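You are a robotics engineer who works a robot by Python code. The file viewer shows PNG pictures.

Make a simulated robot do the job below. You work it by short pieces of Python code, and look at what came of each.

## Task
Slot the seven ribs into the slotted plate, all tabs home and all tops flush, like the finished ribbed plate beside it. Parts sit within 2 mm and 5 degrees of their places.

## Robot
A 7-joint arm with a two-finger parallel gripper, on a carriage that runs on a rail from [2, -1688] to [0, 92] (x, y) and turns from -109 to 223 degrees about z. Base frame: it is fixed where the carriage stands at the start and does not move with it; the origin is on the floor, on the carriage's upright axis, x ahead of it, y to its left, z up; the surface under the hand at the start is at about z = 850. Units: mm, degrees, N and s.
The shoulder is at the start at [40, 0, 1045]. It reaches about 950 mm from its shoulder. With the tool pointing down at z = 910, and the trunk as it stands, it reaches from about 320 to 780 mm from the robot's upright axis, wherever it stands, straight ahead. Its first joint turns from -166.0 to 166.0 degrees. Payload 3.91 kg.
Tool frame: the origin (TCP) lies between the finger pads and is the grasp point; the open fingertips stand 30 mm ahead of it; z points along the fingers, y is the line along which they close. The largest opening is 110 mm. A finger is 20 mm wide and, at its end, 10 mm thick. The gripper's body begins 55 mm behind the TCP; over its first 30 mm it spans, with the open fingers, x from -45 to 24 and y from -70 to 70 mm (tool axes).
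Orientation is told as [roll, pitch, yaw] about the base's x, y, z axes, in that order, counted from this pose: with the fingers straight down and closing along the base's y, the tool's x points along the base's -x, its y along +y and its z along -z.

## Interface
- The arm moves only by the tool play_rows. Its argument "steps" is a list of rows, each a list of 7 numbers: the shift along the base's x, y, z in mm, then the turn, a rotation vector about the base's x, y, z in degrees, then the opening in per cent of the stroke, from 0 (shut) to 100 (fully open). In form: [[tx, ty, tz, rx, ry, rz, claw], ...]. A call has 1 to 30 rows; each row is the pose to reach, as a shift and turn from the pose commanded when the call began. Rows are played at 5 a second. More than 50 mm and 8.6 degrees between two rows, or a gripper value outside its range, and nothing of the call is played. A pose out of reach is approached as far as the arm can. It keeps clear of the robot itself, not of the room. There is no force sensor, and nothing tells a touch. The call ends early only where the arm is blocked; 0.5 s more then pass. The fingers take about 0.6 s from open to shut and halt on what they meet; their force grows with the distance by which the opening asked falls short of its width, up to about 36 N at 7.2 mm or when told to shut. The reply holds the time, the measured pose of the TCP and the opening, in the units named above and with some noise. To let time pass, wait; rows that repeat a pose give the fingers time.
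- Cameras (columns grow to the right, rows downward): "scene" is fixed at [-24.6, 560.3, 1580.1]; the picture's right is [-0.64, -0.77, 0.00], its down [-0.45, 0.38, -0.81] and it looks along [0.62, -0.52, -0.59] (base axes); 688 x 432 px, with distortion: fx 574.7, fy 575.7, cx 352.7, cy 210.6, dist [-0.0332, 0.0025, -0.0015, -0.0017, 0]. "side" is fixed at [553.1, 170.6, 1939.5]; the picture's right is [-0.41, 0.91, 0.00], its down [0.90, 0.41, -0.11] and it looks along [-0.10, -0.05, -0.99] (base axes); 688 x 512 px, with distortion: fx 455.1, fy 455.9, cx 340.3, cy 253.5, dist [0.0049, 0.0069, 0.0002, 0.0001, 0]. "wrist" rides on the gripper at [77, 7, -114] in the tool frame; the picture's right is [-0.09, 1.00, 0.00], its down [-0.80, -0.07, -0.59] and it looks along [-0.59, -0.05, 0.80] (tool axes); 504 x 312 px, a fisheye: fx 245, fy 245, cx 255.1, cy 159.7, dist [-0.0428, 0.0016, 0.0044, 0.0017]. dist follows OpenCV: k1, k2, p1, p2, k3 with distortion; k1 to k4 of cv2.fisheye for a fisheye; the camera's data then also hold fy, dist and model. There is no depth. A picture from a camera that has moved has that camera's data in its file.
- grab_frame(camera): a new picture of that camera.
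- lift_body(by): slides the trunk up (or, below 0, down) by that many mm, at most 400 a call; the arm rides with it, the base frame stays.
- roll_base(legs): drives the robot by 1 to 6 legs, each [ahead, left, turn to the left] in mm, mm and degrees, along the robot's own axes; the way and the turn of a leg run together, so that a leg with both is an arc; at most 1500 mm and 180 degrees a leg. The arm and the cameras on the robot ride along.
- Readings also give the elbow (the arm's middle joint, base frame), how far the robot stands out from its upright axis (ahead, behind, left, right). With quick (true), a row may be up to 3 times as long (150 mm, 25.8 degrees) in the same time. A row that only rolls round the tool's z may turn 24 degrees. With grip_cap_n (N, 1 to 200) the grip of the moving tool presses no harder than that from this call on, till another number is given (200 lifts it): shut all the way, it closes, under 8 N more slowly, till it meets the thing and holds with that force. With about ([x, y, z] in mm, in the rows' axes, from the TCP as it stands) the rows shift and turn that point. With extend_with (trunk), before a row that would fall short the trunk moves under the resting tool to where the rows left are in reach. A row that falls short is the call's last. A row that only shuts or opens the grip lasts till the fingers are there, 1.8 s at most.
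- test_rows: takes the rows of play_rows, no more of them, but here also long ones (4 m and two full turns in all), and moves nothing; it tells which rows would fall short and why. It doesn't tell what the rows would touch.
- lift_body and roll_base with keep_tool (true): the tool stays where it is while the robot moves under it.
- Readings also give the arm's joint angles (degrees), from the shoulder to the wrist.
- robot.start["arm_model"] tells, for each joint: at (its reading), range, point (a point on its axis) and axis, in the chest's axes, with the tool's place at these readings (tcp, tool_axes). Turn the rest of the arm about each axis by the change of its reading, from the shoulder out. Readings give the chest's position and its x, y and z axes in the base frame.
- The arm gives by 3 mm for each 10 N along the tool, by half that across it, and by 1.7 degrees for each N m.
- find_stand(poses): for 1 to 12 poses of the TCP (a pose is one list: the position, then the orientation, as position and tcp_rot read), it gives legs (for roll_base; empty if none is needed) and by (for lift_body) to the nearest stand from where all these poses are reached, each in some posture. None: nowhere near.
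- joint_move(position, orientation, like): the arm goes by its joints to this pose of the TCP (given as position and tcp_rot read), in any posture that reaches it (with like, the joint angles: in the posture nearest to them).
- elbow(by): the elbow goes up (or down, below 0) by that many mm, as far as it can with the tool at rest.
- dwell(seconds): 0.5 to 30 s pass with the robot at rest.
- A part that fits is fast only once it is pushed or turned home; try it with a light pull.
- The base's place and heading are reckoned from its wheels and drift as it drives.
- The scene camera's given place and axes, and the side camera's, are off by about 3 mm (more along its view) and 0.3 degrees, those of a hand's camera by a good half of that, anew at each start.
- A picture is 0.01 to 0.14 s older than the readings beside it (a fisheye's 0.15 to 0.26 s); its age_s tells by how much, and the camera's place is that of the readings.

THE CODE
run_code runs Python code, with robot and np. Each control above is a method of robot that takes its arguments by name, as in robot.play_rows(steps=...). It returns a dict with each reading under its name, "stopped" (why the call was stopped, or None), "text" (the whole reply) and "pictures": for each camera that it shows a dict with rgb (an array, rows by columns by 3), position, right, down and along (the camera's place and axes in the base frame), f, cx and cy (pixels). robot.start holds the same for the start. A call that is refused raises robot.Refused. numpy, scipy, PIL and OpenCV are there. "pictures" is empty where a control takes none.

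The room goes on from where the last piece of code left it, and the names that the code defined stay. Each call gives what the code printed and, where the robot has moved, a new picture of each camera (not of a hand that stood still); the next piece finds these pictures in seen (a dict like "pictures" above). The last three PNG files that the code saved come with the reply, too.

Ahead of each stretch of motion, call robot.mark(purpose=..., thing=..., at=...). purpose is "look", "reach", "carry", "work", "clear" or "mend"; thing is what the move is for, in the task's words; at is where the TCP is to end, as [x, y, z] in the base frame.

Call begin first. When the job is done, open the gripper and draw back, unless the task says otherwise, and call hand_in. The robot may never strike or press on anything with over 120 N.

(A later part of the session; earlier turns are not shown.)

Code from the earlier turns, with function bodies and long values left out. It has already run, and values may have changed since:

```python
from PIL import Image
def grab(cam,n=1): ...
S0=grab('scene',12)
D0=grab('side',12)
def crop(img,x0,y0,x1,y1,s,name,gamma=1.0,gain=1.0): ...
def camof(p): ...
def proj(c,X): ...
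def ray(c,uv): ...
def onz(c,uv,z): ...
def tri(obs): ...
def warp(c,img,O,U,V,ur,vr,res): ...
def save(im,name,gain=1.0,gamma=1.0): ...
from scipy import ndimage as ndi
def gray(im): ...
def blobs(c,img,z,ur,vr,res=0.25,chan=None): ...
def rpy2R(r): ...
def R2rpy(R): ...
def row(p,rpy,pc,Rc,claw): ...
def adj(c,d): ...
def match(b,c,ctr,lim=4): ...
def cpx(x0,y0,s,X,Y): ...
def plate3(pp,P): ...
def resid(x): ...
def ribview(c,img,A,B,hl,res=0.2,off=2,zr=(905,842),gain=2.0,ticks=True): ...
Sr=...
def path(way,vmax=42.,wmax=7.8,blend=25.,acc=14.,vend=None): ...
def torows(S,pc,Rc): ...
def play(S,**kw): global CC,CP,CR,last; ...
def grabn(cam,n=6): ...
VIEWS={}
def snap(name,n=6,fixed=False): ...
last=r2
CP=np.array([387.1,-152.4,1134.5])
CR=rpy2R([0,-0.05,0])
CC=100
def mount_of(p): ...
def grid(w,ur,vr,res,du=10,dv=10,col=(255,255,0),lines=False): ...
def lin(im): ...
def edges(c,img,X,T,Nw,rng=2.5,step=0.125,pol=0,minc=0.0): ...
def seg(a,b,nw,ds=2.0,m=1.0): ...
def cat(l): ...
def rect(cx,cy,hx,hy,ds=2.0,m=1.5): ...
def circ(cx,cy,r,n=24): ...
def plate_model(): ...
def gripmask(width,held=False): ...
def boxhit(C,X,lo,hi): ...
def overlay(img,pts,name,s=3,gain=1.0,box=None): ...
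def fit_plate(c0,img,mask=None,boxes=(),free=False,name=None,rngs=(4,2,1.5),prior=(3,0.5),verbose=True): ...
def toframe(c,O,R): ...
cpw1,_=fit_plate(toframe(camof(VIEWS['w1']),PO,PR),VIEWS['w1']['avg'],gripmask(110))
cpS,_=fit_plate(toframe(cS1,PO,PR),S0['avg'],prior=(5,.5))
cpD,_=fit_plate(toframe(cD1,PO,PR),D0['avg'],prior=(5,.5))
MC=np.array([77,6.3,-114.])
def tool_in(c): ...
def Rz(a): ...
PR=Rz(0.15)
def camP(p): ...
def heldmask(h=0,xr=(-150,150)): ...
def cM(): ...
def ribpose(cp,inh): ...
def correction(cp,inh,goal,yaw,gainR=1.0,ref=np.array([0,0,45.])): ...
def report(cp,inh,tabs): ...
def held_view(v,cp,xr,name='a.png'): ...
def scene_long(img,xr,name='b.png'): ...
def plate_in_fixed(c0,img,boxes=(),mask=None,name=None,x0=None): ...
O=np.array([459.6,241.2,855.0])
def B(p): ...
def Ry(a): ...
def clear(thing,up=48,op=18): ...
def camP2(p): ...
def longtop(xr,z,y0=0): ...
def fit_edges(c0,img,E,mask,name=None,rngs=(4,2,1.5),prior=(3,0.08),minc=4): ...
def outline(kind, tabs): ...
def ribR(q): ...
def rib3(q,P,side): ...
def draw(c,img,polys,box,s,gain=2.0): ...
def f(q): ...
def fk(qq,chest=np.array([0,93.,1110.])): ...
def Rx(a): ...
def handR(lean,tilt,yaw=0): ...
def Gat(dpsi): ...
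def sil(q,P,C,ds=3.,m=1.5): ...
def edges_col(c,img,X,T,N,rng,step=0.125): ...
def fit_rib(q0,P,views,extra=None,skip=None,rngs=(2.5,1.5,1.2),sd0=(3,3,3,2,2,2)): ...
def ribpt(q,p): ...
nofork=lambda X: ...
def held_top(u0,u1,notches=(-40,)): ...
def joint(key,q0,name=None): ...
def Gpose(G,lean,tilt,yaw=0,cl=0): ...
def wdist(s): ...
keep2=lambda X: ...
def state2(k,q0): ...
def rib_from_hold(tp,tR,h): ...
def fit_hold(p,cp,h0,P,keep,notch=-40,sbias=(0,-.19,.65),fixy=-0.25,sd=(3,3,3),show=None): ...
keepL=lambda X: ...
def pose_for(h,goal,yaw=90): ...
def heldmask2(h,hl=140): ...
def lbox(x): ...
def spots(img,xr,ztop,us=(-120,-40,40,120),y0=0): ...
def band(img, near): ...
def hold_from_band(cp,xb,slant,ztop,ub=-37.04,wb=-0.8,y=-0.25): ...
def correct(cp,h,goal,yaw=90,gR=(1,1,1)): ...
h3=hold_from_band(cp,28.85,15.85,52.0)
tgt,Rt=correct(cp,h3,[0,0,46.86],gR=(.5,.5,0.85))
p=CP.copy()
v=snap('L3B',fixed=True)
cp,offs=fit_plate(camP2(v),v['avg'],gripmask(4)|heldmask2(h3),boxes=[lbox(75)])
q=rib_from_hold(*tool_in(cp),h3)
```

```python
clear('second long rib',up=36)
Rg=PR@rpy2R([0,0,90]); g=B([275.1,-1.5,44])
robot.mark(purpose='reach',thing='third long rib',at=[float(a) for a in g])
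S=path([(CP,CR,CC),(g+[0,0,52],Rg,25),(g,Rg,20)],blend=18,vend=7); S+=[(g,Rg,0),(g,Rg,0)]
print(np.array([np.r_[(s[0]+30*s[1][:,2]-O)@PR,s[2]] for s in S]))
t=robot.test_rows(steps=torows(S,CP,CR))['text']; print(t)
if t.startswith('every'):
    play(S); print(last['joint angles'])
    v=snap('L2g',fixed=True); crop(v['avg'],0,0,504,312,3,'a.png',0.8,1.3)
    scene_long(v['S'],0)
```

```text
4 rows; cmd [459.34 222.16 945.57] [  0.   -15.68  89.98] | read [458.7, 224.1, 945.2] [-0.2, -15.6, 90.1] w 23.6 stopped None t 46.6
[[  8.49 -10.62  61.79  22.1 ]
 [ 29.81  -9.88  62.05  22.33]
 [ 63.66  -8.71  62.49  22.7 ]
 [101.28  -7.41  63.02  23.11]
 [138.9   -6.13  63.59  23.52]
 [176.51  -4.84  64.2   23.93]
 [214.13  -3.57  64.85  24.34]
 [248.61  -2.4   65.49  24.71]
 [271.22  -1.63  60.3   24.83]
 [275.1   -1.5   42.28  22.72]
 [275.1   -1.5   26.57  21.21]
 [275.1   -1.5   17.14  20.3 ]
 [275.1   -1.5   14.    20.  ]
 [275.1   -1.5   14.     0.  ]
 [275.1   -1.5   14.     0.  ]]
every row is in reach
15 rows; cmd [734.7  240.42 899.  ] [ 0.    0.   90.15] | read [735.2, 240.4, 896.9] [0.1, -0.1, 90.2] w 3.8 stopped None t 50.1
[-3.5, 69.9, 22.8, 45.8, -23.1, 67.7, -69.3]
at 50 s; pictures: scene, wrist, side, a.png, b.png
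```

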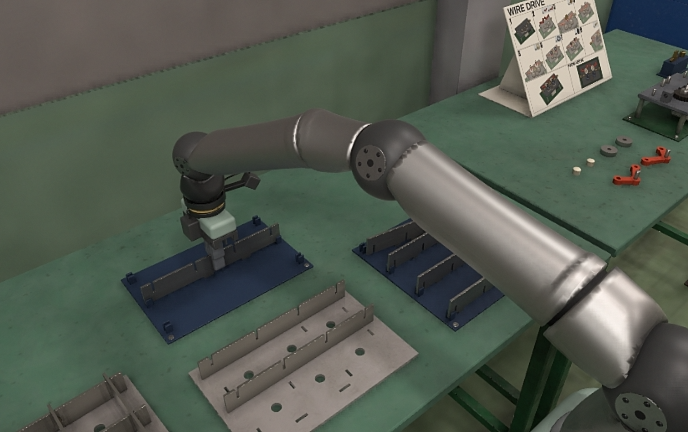

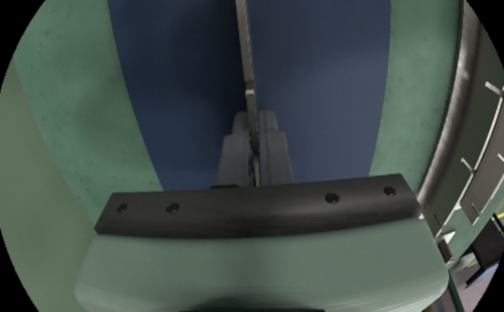

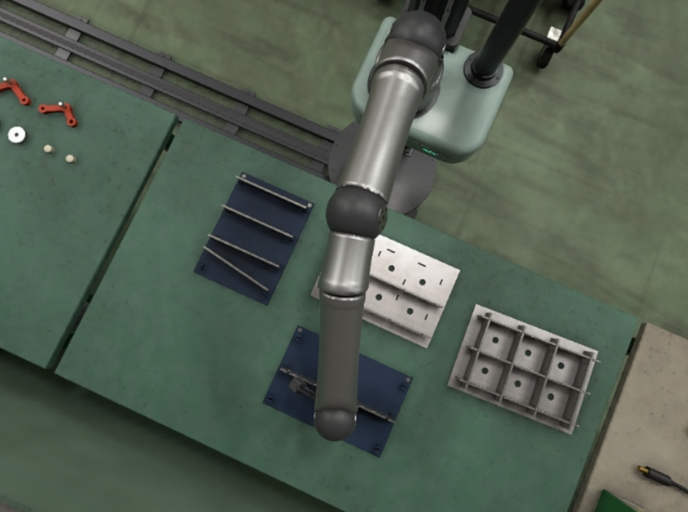

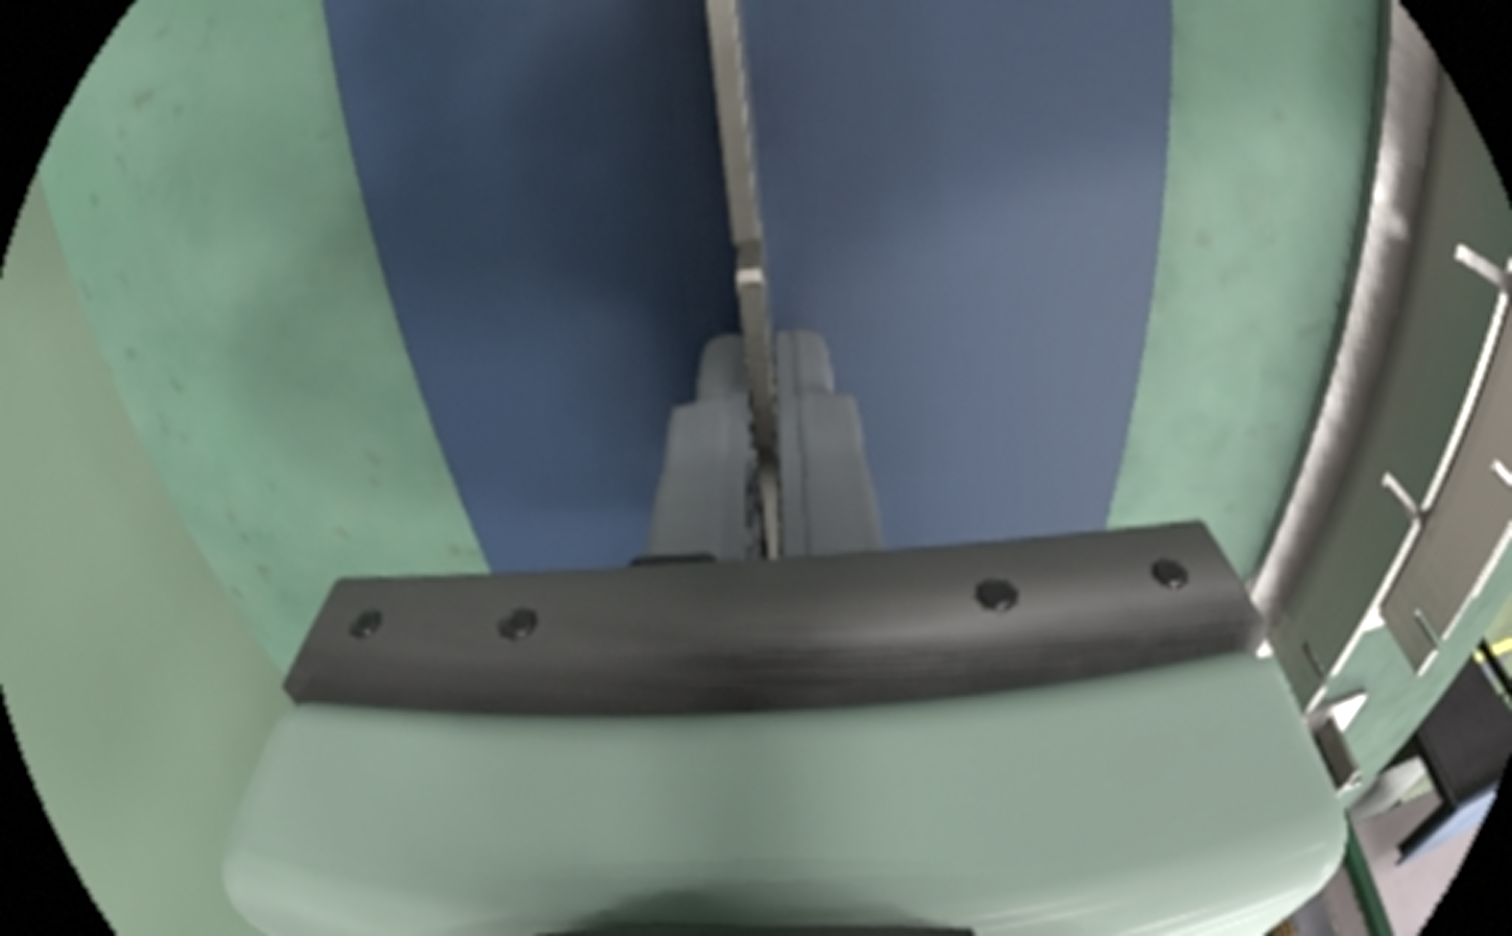

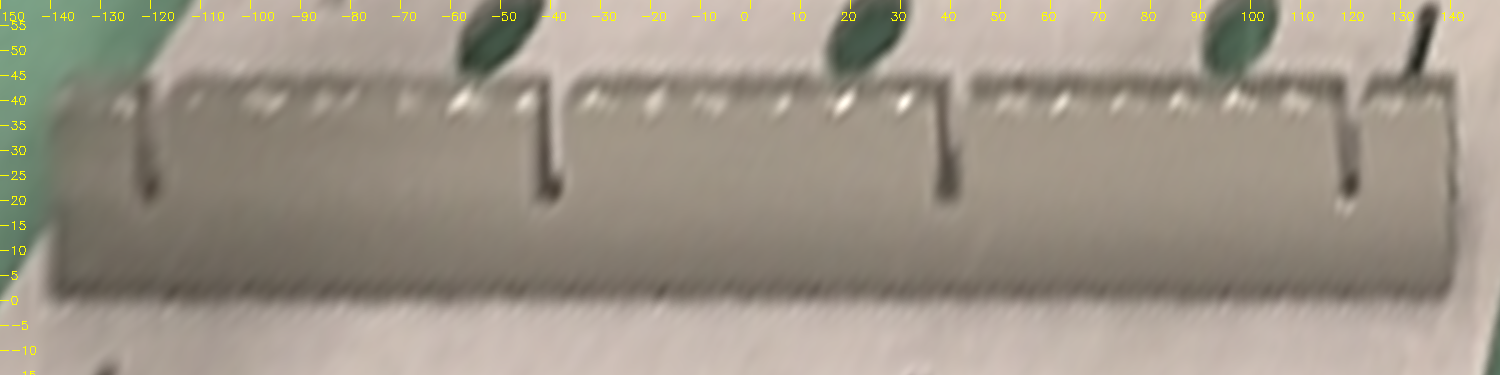

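```python
xb=np.mean(band(v['avg'],35)); print(xb,band(v['avg'],35))
def hold_x(xb,z,ub=-37.04,wb=-0.8): return xb+(xb-MC[0])/(0-MC[2])*(z-wb)+ub
h2=np.array([hold_x(xb,0.5),-0.25,0.5,0]); print(h2)
pt,Rt=pose_for(h2,[-75,0,49],yaw=-90)
robot.mark(purpose='carry',thing='third long rib',at=[float(a) for a in pt-[0,0,9]])
pa=CP+[0,0,66]; pb=pt+[0,0,58]; pm=(pa+pb)/2+[0,0,4]
S=path([(CP,CR,0),(pa,CR,0),(pm,PR@rpy2R([0,0,0]),0),(pb,Rt,0),(pt,Rt,0)],blend=22,acc=13,vend=8,vmax=44,wmax=8.45)
print(len(S))
for s in S:
    qq=rib_from_hold((s[0]-O)@PR,PR.T@s[1],h2); print(ribpt(qq,[0,-140,-45]),ribpt(qq,[0,140,-45]))
print(robot.test_rows(steps=torows(S[:30],CP,CR))['text'])
```

```text
35.00000000000007 (np.float64(33.900000000000055), np.float64(36.10000000000009))
[-2.52 -0.25  0.5   0.  ]
29
[ 275.35 -138.98    7.36] [275.35 141.02   7.36]
[ 275.35 -138.98   28.87] [275.35 141.02  28.87]
[ 271.13 -138.94   58.  ] [275.88 141.02  58.  ]
[ 240.91 -137.52   64.74] [279.6  139.79  64.74]
[ 205.63 -133.25   64.99] [283.6  135.67  64.99]
[ 171.13 -126.27   65.25] [286.78 128.74  65.25]
[ 137.8 -116.7   65.5] [288.74 119.13  65.5 ]
[ 105.99 -104.75   65.75] [289.11 107.06  65.75]
[ 76.03 -90.66  66.  ] [287.57  92.78  66.  ]
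[ 48.19 -74.72  66.25] [283.8   76.58  66.25]
[ 22.74 -57.23  66.5 ] [277.57  58.79  66.5 ]
[ -0.15 -38.58  66.75] [268.66  39.8   66.75]
[-20.31 -19.12  67.  ] [256.94  19.99  67.  ]
[-37.68   0.73  67.15] [242.31  -0.22  67.15]
[-52.23  20.58  66.76] [224.76 -20.42  66.76]
[-63.97  40.02  66.28] [204.3  -40.18  66.28]
[-73.    58.66  65.8 ] [181.04 -59.1   65.8 ]
[-79.46  76.11  65.32] [155.11 -76.78  65.32]
[-83.55  92.02  64.84] [126.74 -92.86  64.84]
[-85.52 106.06  64.36] [  96.16 -106.99   64.36]
[-85.64 117.96  63.88] [  63.69 -118.89   63.88]
[-84.25 127.47  63.4 ] [  29.66 -128.31   63.4 ]
[-81.71 134.4   62.92] [  -5.56 -135.05   62.92]
[-78.39 138.61  62.44] [ -41.58 -138.96   62.44]
[-75.71 139.91  58.28] [ -68.1  -139.99   58.28]
[-75.   140.    39.04] [ -75.   -140.     39.04]
[-75.   140.    19.57] [ -75.   -140.     19.57]
[-75.   140.     7.89] [ -75.   -140.      7.89]
[-75. 140.   4.] [ -75. -140.    4.]
every row is in reach
at 50 s; pictures: scene, wrist, side
```

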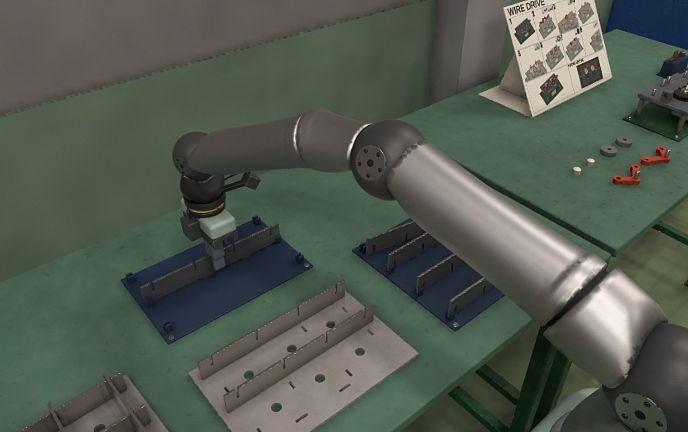

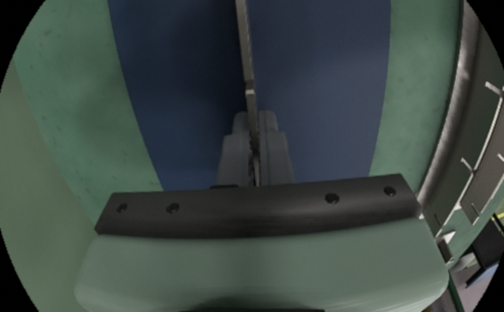

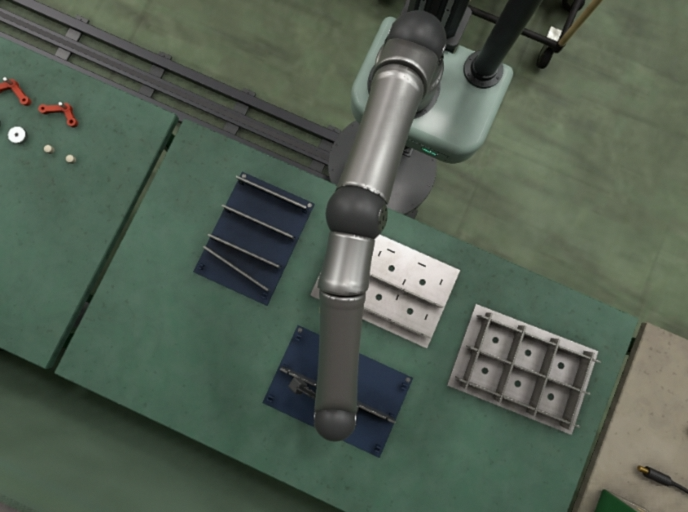

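```python
def settle():
    global last
    last=robot.dwell(seconds=0.5)
play(S); settle(); print(last['joint angles'],last['position'],last['tcp_rot'])
v=snap('L2p',fixed=True)
def refit(v,h,boxes,hl=140,name=None):
    m=gripmask(4)|heldmask2(h,hl)
    c,_=fit_plate(camP2(v),v['avg'],m,boxes=boxes,rngs=(6,3,2,1.5),verbose=False)
    c,_=fit_plate(c,v['avg'],m,boxes=boxes,rngs=(1.5,1.5),name=name); return c
cp=refit(v,h2,[lbox(75),lbox(0)],name='c.png')
tp,tR=tool_in(cp); print(tp,(CP-O)@PR,R2rpy(tR))
q=rib_from_hold(tp,tR,h2); print(q,ribpt(q,[0,-62,-45]),ribpt(q,[0,18,-45]),band(v['avg'],35))
print(spots(v['S'],q[0],q[2]).T); scene_long(v['S'],q[0])
Image.fromarray(grid(warp(cp,v['avg'],[0,0,0],[0,1,0],[1,0,0],(5,85),(-85,-65),0.06)*1.1,(5,85),(-85,-65),0.06,2,2,col=(255,0,0))).save('a.png')
```

```text
29 rows; cmd [384.84 243.52 904.5 ] [  0.     0.   -89.85] | read [384.6, 244.9, 904.1] [-0.1, 0.1, -89.6] w 3.8 stopped None t 56.3
[-33.8, 27.8, -11.7, 131.0, 14.8, 22.4, 99.3] [384.6, 244.9, 904.4] [-0.1, 0.1, -89.6]
plate fit n 132 rms 0.13 d [ 0.04  0.01  0.02 -0.    0.01 -0.  ] bias [ 0.24 -0.24 -0.6 ] sd [0.29 0.22 0.21 0.07 0.1  0.03]
[-74.1    2.02  49.83] [-74.75   2.52  49.5 ] [ -0.22  -0.08 -89.76]
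[ -74.34   -0.5    49.34    0.08   -0.22 -179.76] [-74.77  61.44   4.25] [-74.44 -18.56   4.36] (np.float64(33.40000000000005), np.float64(36.05000000000008))
[[ 0.46 -0.91 -0.28  3.86]
 [33.13 26.48 31.87 26.51]]
at 57 s; pictures: scene, wrist, side, c.png, b.png, a.png
```

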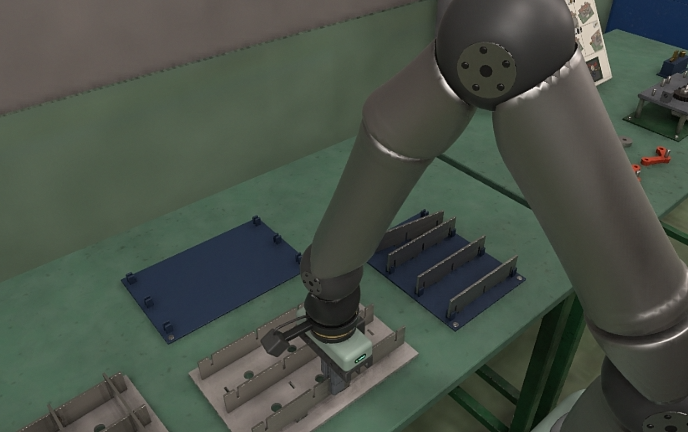

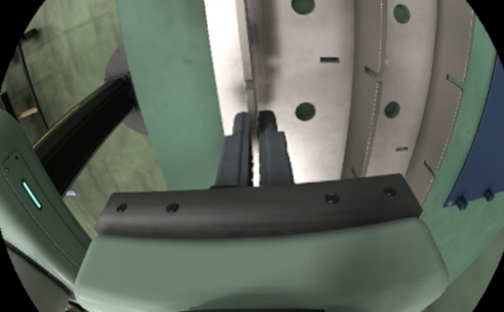

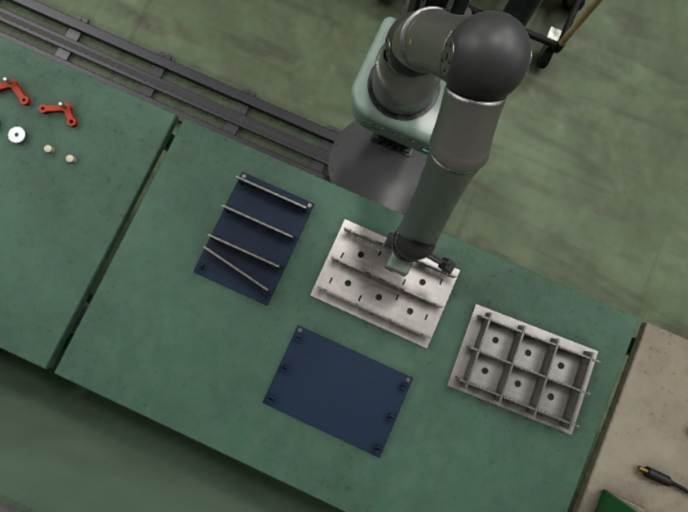

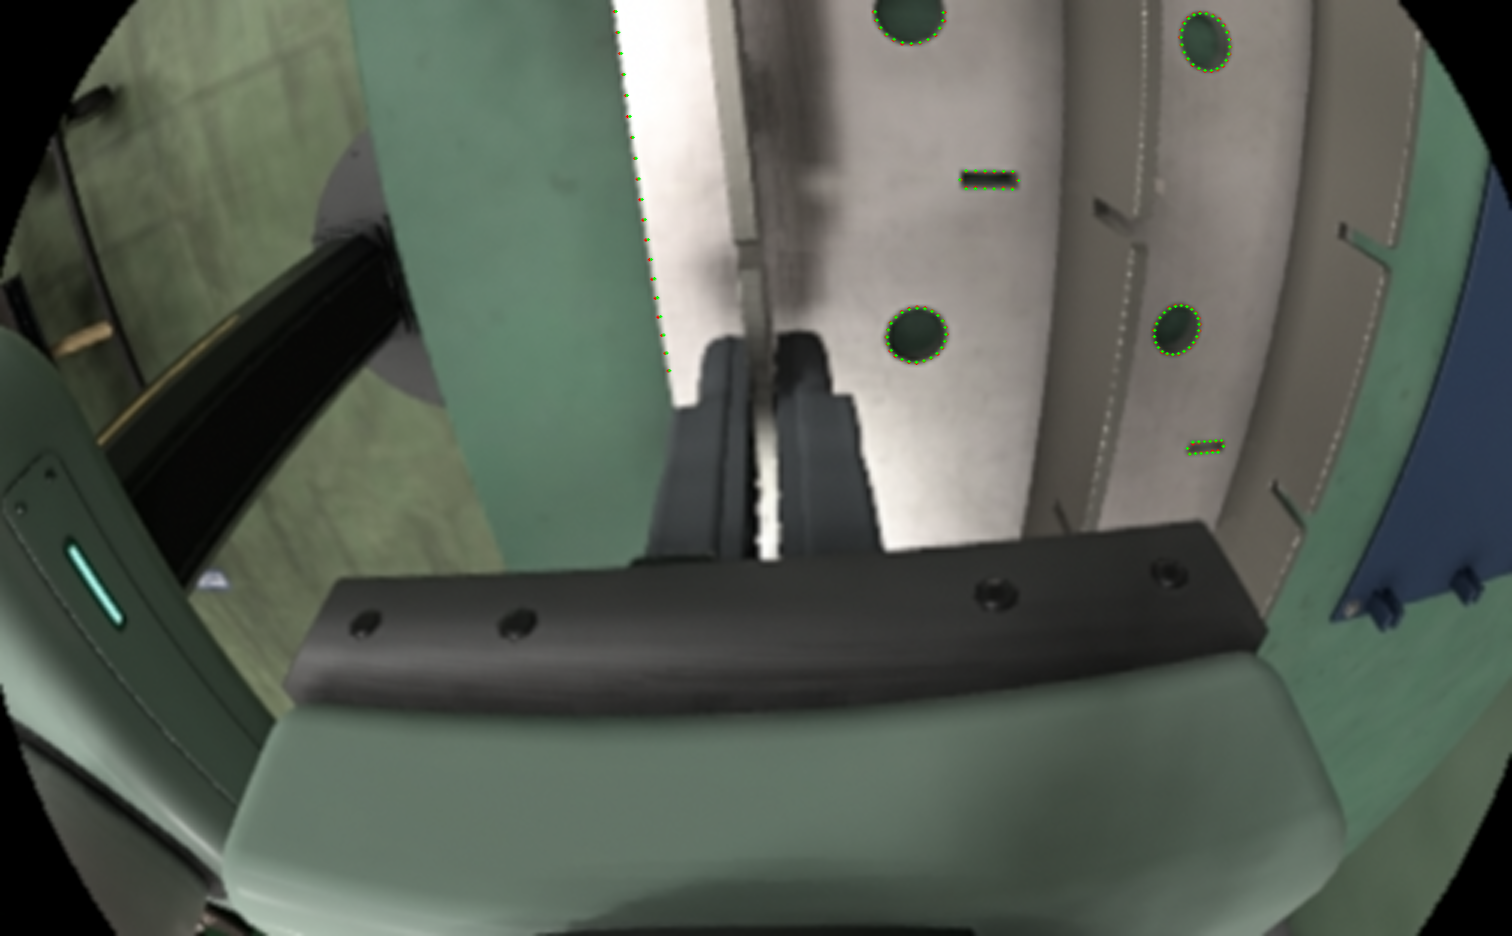

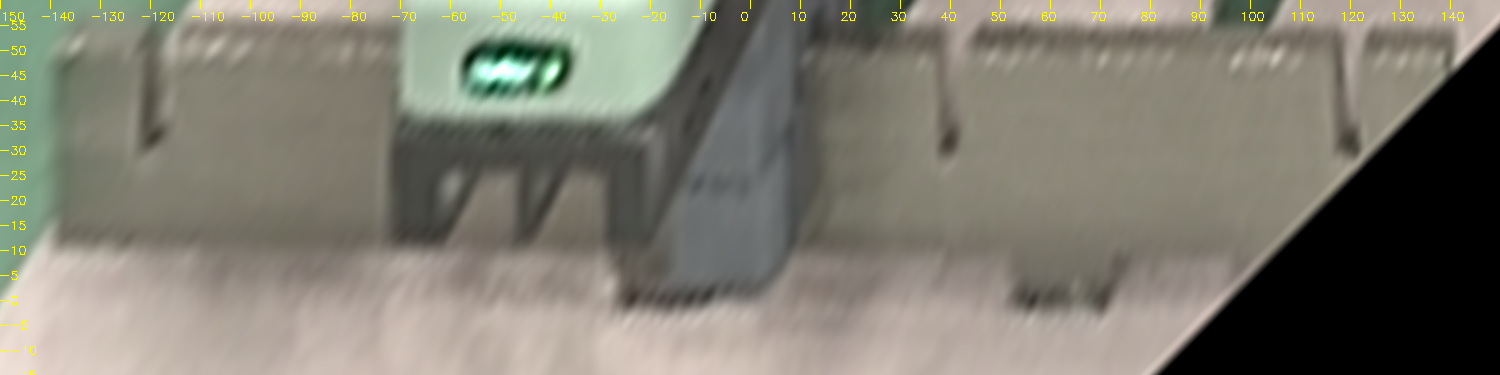

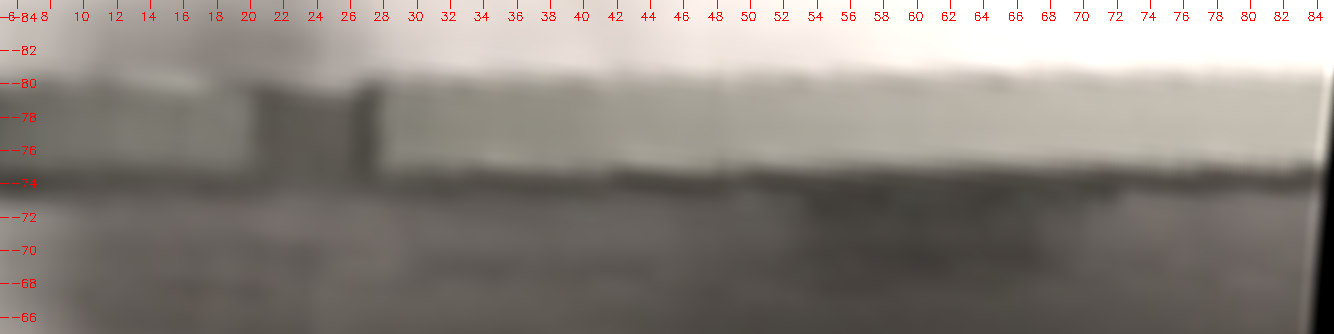

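```python
tgt,Rt=correct(cp,h2,[-75,0,q[2]],yaw=-90,gR=(.5,.5,0.9)); print(tgt-CP,R2rpy(Rt)-R2rpy(CR))
robot.mark(purpose='work',thing='third long rib',at=[float(a) for a in tgt-[0,0,9.3]])
play([(tgt+[0,0,d],Rt,0) for d in(-1.5,-3.2,-4.8,-6.2,-6.6,-6.6)])
v=snap('L2q',fixed=True)
cp=refit(v,h2,[lbox(75),lbox(0)])
q=rib_from_hold(*tool_in(cp),h2); print(q,ribpt(q,[0,-62,-45]),ribpt(q,[0,18,-45]),band(v['avg'],35))
print(spots(v['S'],q[0],q[2]).T); scene_long(v['S'],q[0])
Image.fromarray(grid(warp(cp,v['avg'],[0,0,0],[0,1,0],[1,0,0],(5,85),(-85,-65),0.06)*1.3,(5,85),(-85,-65),0.06,2,2,col=(255,0,0))).save('a.png')
```

```text
[-0.57  0.52  0.  ] [ 0.11  0.04 -0.21]
6 rows; cmd [384.28 244.05 897.9 ] [  0.11   0.04 -90.06] | read [384.1, 244.5, 897.9] [0.2, 0.1, -89.9] w 3.8 stopped None t 58.1
plate fit n 127 rms 0.13 d [ 0.03  0.01  0.02 -0.    0.01 -0.  ] bias [ 0.26 -0.17 -0.55] sd [0.26 0.2  0.19 0.07 0.09 0.03]
[-75.05  -0.17  43.67   0.1   -0.07 179.78] [-74.86  61.75  -1.43] [-75.17 -18.25  -1.3 ] (np.float64(30.400000000000006), np.float64(36.05000000000008))
[[-0.33  0.87  0.64  1.64]
 [27.63 21.1  27.85 23.11]]
at 58 s; pictures: scene, wrist, side, b.png, a.png
```

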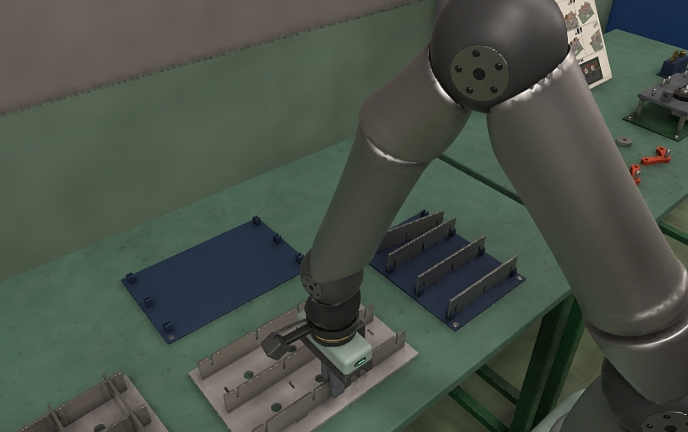

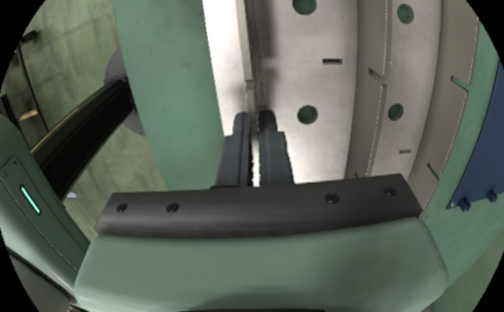

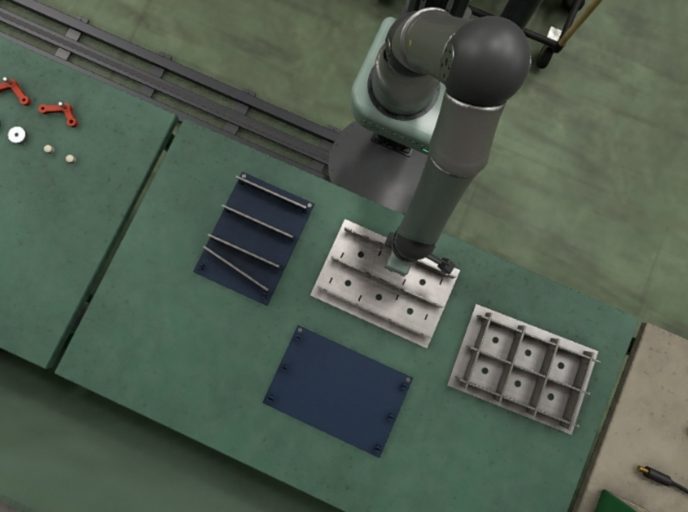

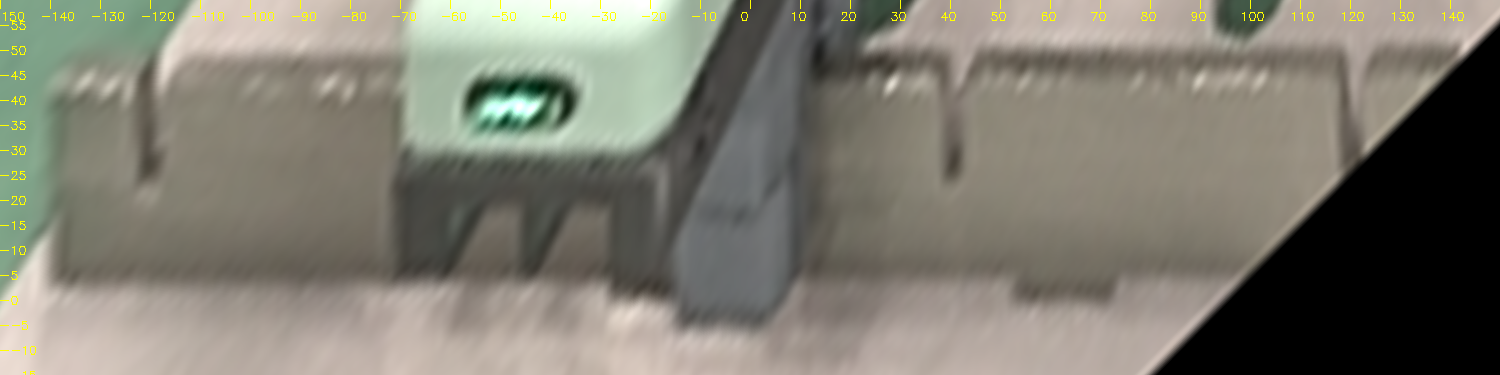

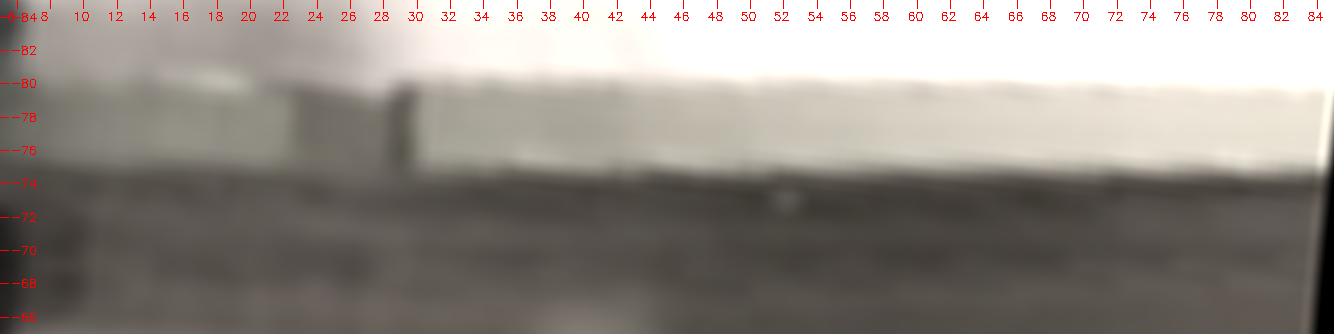

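```python
p=CP.copy()
play([(p+d,CR,0) for d in np.array([[0,0,-2.2],[0,0,-4.5],[0,0,-6],[0,0,-6]])])
v=snap('L2r',fixed=True)
cp=refit(v,h2,[lbox(75),lbox(0)])
q=rib_from_hold(*tool_in(cp),h2); print(q,band(v['avg'],35))
print(spots(v['S'],-75,40).T,plate_in_fixed(cpS,v['S'],[lbox(75),lbox(0),lbox(-75)])); scene_long(v['S'],-75)
```

```text
4 rows; cmd [384.28 244.05 891.9 ] [  0.11   0.04 -90.06] | read [384.3, 244.8, 894.7] [-0.1, 0.1, -90.0] w 3.8 stopped None t 58.9
plate fit n 121 rms 0.13 d [ 0.03  0.02  0.01 -0.01  0.01 -0.  ] bias [ 0.26 -0.25 -0.43] sd [0.25 0.2  0.19 0.07 0.09 0.03]
[-75.07   0.08  39.74   0.29  -0.13 179.86] (np.float64(33.75000000000006), np.float64(36.05000000000008))
[[-0.01 -2.79  0.75 -0.13]
 [23.53 21.86 23.36 23.2 ]] (array([-0.02,  0.  , -0.01]), np.int64(182))
at 59 s; pictures: scene, wrist, side, b.png
```

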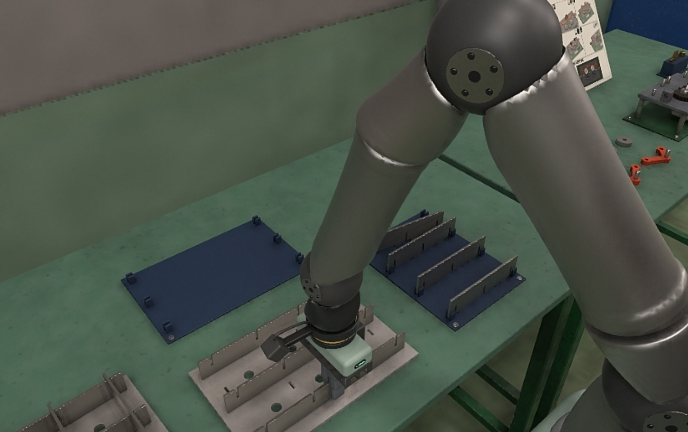

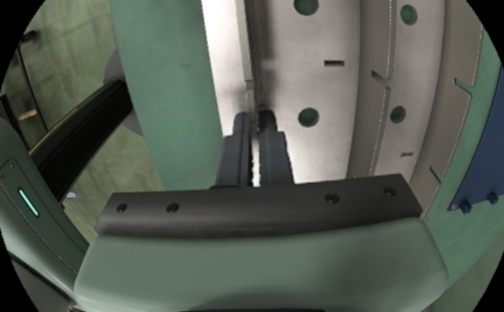

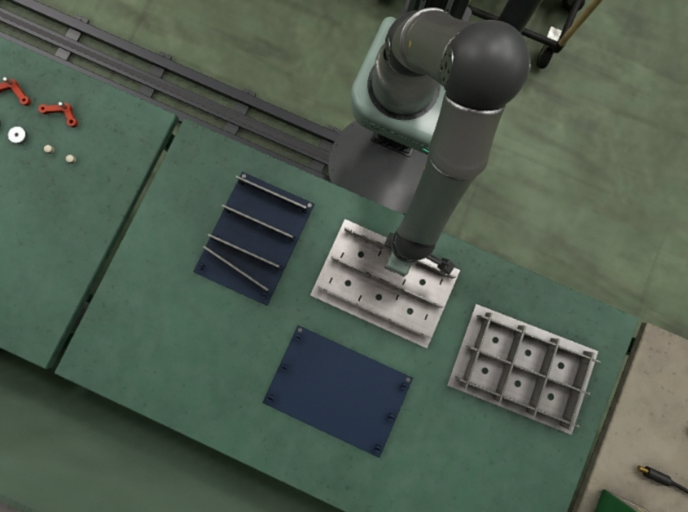

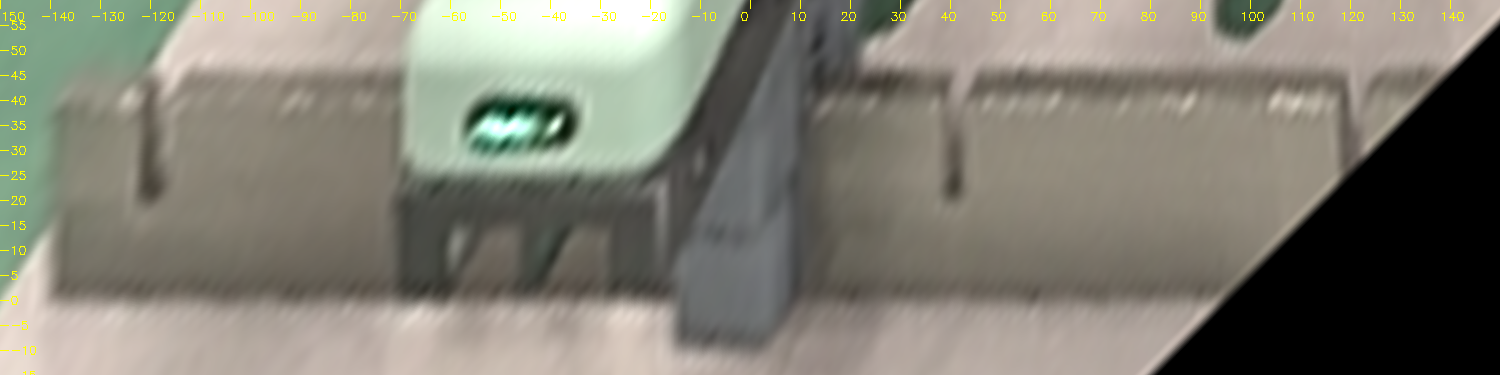

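```python
TABS={'S1':(-58,58),'S2':(-56,34),'S3':(-48,18),'S4':(-20,20)}
Q={}
for k,(A,Bb) in Sr.items():
    A=(np.r_[A,0]-[460.37,243.54,0])@Rz(0.11);Bb=(np.r_[Bb,0]-[460.37,243.54,0])@Rz(0.11); M=(A+Bb)/2; yaw=-np.degrees(np.arctan2(A[0]-Bb[0],A[1]-Bb[1]))
    q0=np.array([M[0],M[1],43,0,0,yaw]); P=outline('S',TABS[k])
    # side camera: centre line of the bright top
    R=ribR(q0); w=gray(warp(cpD,D0['avg'],q0[:3],R[:,1],R[:,0],(-80,80),(-10,10),0.1)); us=[];ns=[]
    for j in range(8):
        pr=w[:,j*200:(j+1)*200].mean(1); ww=np.clip(pr-(pr.max()*.6+pr.min()*.4),0,None); us.append(-70+20*j); ns.append(-10+.1*np.average(np.arange(len(ww)),weights=ww))
    pl=np.polyfit(us,ns,1)
    pr=gray(warp(cpD,D0['avg'],q0[:3]+pl[1]*R[:,0],R[:,1],R[:,0],(-100,100),(-1,1),0.1)).mean(0); d=ndi.gaussian_filter1d(pr,5,order=1)
    ends=(-100+.1*d[:200].argmax(),80+.1*d[-200:].argmin())
    q0[:3]+=pl[1]*R[:,0]+np.mean(ends)*R[:,1]; q0[5]-=np.degrees(pl[0]); print(k,'side',q0,ends)
    q,D=fit_rib(q0,P,[(cpS,S0['avg'],lambda X:~((np.abs(X[:,1])>70)&(X[:,2]<-20))&~((k=='S4')&(X[:,1]<0)&(X[:,2]<-25)))],extra=lambda x:[(x[0]-q0[0])/.15,x[4]/.05,(x[5]-q0[5])/.05]); Q[k]=q
c=cpw1; im=VIEWS['w1']['avg']
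Image.fromarray(grid(warp(c,im,[0,0,43],[0,1,0],[1,0,0],(-440,-220),(-100,160),0.25)*1.5,(-440,-220),(-100,160),0.25)).save('a.png')
Image.fromarray(np.vstack([grid(warp(c,im,q[:3]-2*ribR(q)[:,0],ribR(q)[:,1],[0,0,1],(-100,100),(8,-52),0.16)*2.2,(-100,100),(8,-52),0.16) for q in(Q['S2'],Q['S3'],Q['S4'])])).save('b.png')
```

```text
S1 side [ -80.66 -330.59   43.      0.      0.     -0.6 ] (np.float64(-91.0), np.float64(90.1))
rib [ -80.58 -329.41   44.36   -0.96   -0.04   -0.56] n [123] sd [0.15 0.37 0.27 0.15 0.05 0.05]
S2 side [  -5.3  -330.23   43.      0.      0.      0.04] (np.float64(-90.4), np.float64(89.8))
rib [  -5.28 -329.84   43.71    0.08   -0.02    0.04] n [129] sd [0.15 0.26 0.23 0.13 0.05 0.05]
S3 side [  69.78 -330.38   43.      0.      0.      0.04] (np.float64(-90.5), np.float64(89.3))
rib [  69.82 -329.97   43.61   -0.02   -0.03    0.06] n [127] sd [0.15 0.24 0.21 0.12 0.05 0.05]
S4 side [ 113.92 -328.25   43.      0.      0.     -9.47] (np.float64(-90.1), np.float64(90.0))
rib [ 113.92 -328.32   43.83    0.25   -0.     -9.48] n [100] sd [0.15 0.26 0.2  0.11 0.05 0.05]
at 59 s; pictures: a.png, b.png
```

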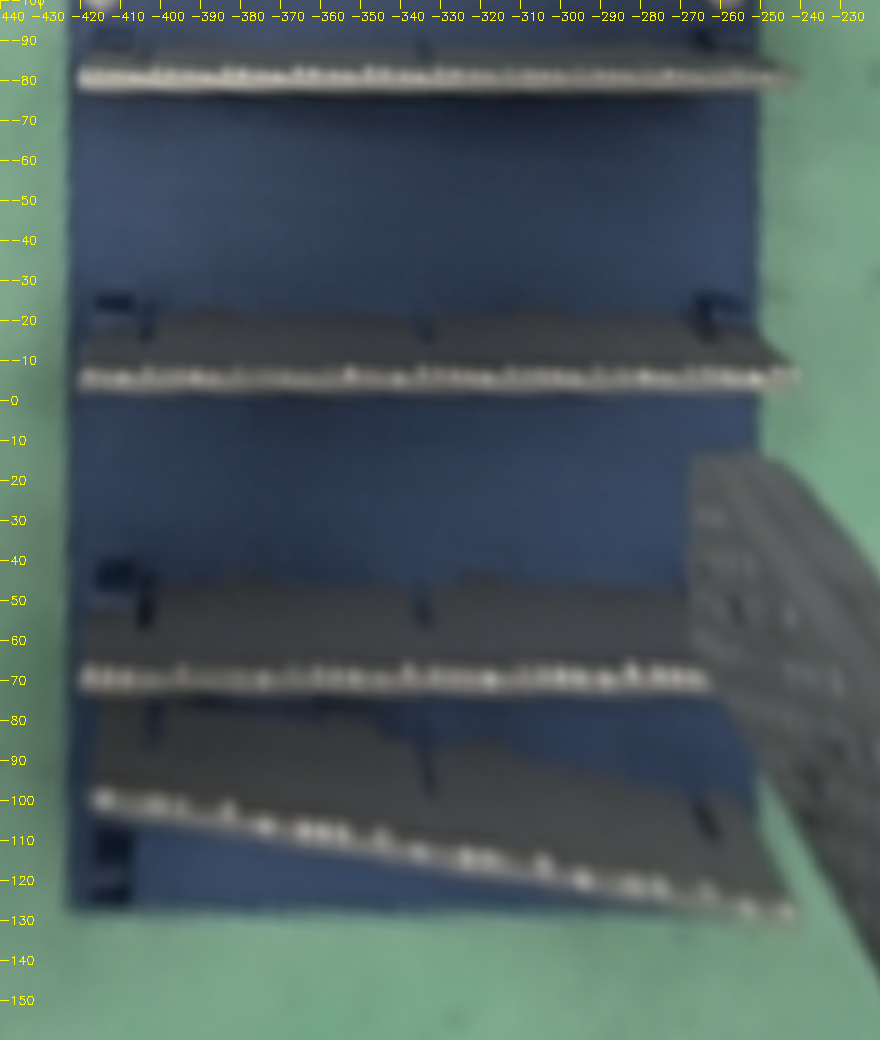

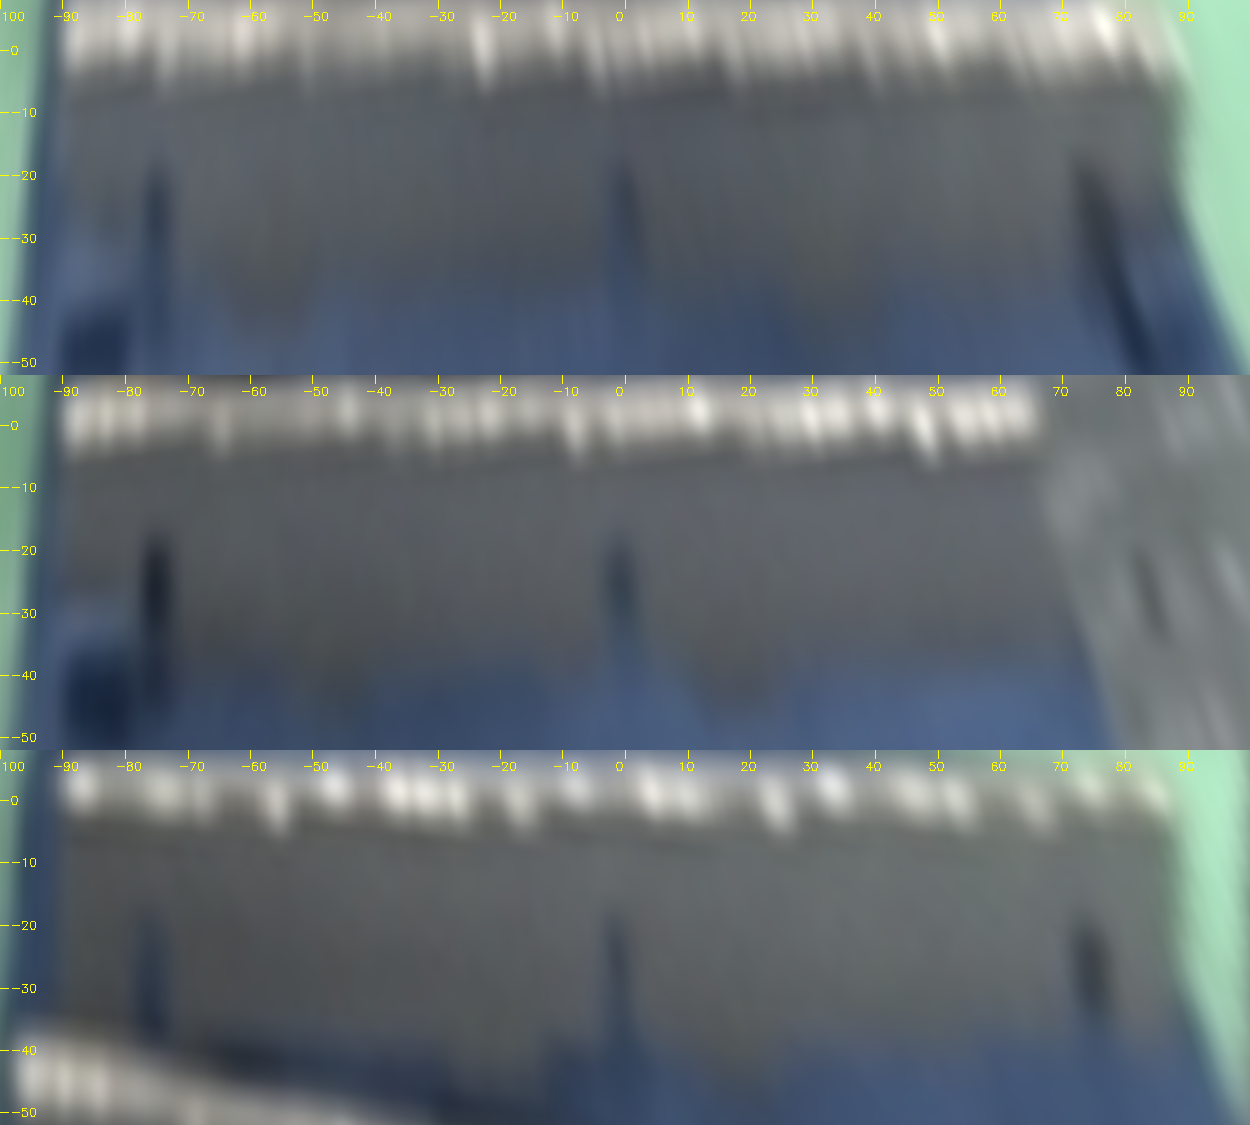

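```python
clear('third long rib',up=54)
Rg=PR@rpy2R([0,0,-90]); g=B([70+0.25,-310,44])
robot.mark(purpose='reach',thing='first short rib',at=[float(a) for a in g])
S=path([(CP,CR,CC),(g+[0,0,56],Rg,22),(g+[0,0,40],Rg,22)],blend=14,vend=7); S+=[S[-1]]*2
t=robot.test_rows(steps=torows(S,CP,CR))['text']; print(t)
if t.startswith('every'):
    play(S); print(last['joint angles'])
    v=snap('S3h',fixed=True); crop(v['avg'],0,0,504,312,3,'a.png',0.8,1.3)
    scene_long(v['S'],-75)
```

```text
5 rows; cmd [384.28 244.05 945.9 ] [  0.11   0.04 -90.06] | read [384.2, 247.1, 945.6] [-0.2, 0.1, -90.1] w 23.7 stopped None t 60.5
every row is in reach
15 rows; cmd [530.66 -68.62 939.  ] [  0.     0.   -89.85] | read [531.0, -66.9, 940.8] [-0.2, 0.1, -90.0] w 23.7 stopped None t 63.6
[6.4, 37.1, -15.3, 103.3, 14.0, 41.6, 60.7]
at 64 s; pictures: scene, wrist, side, a.png, b.png
```

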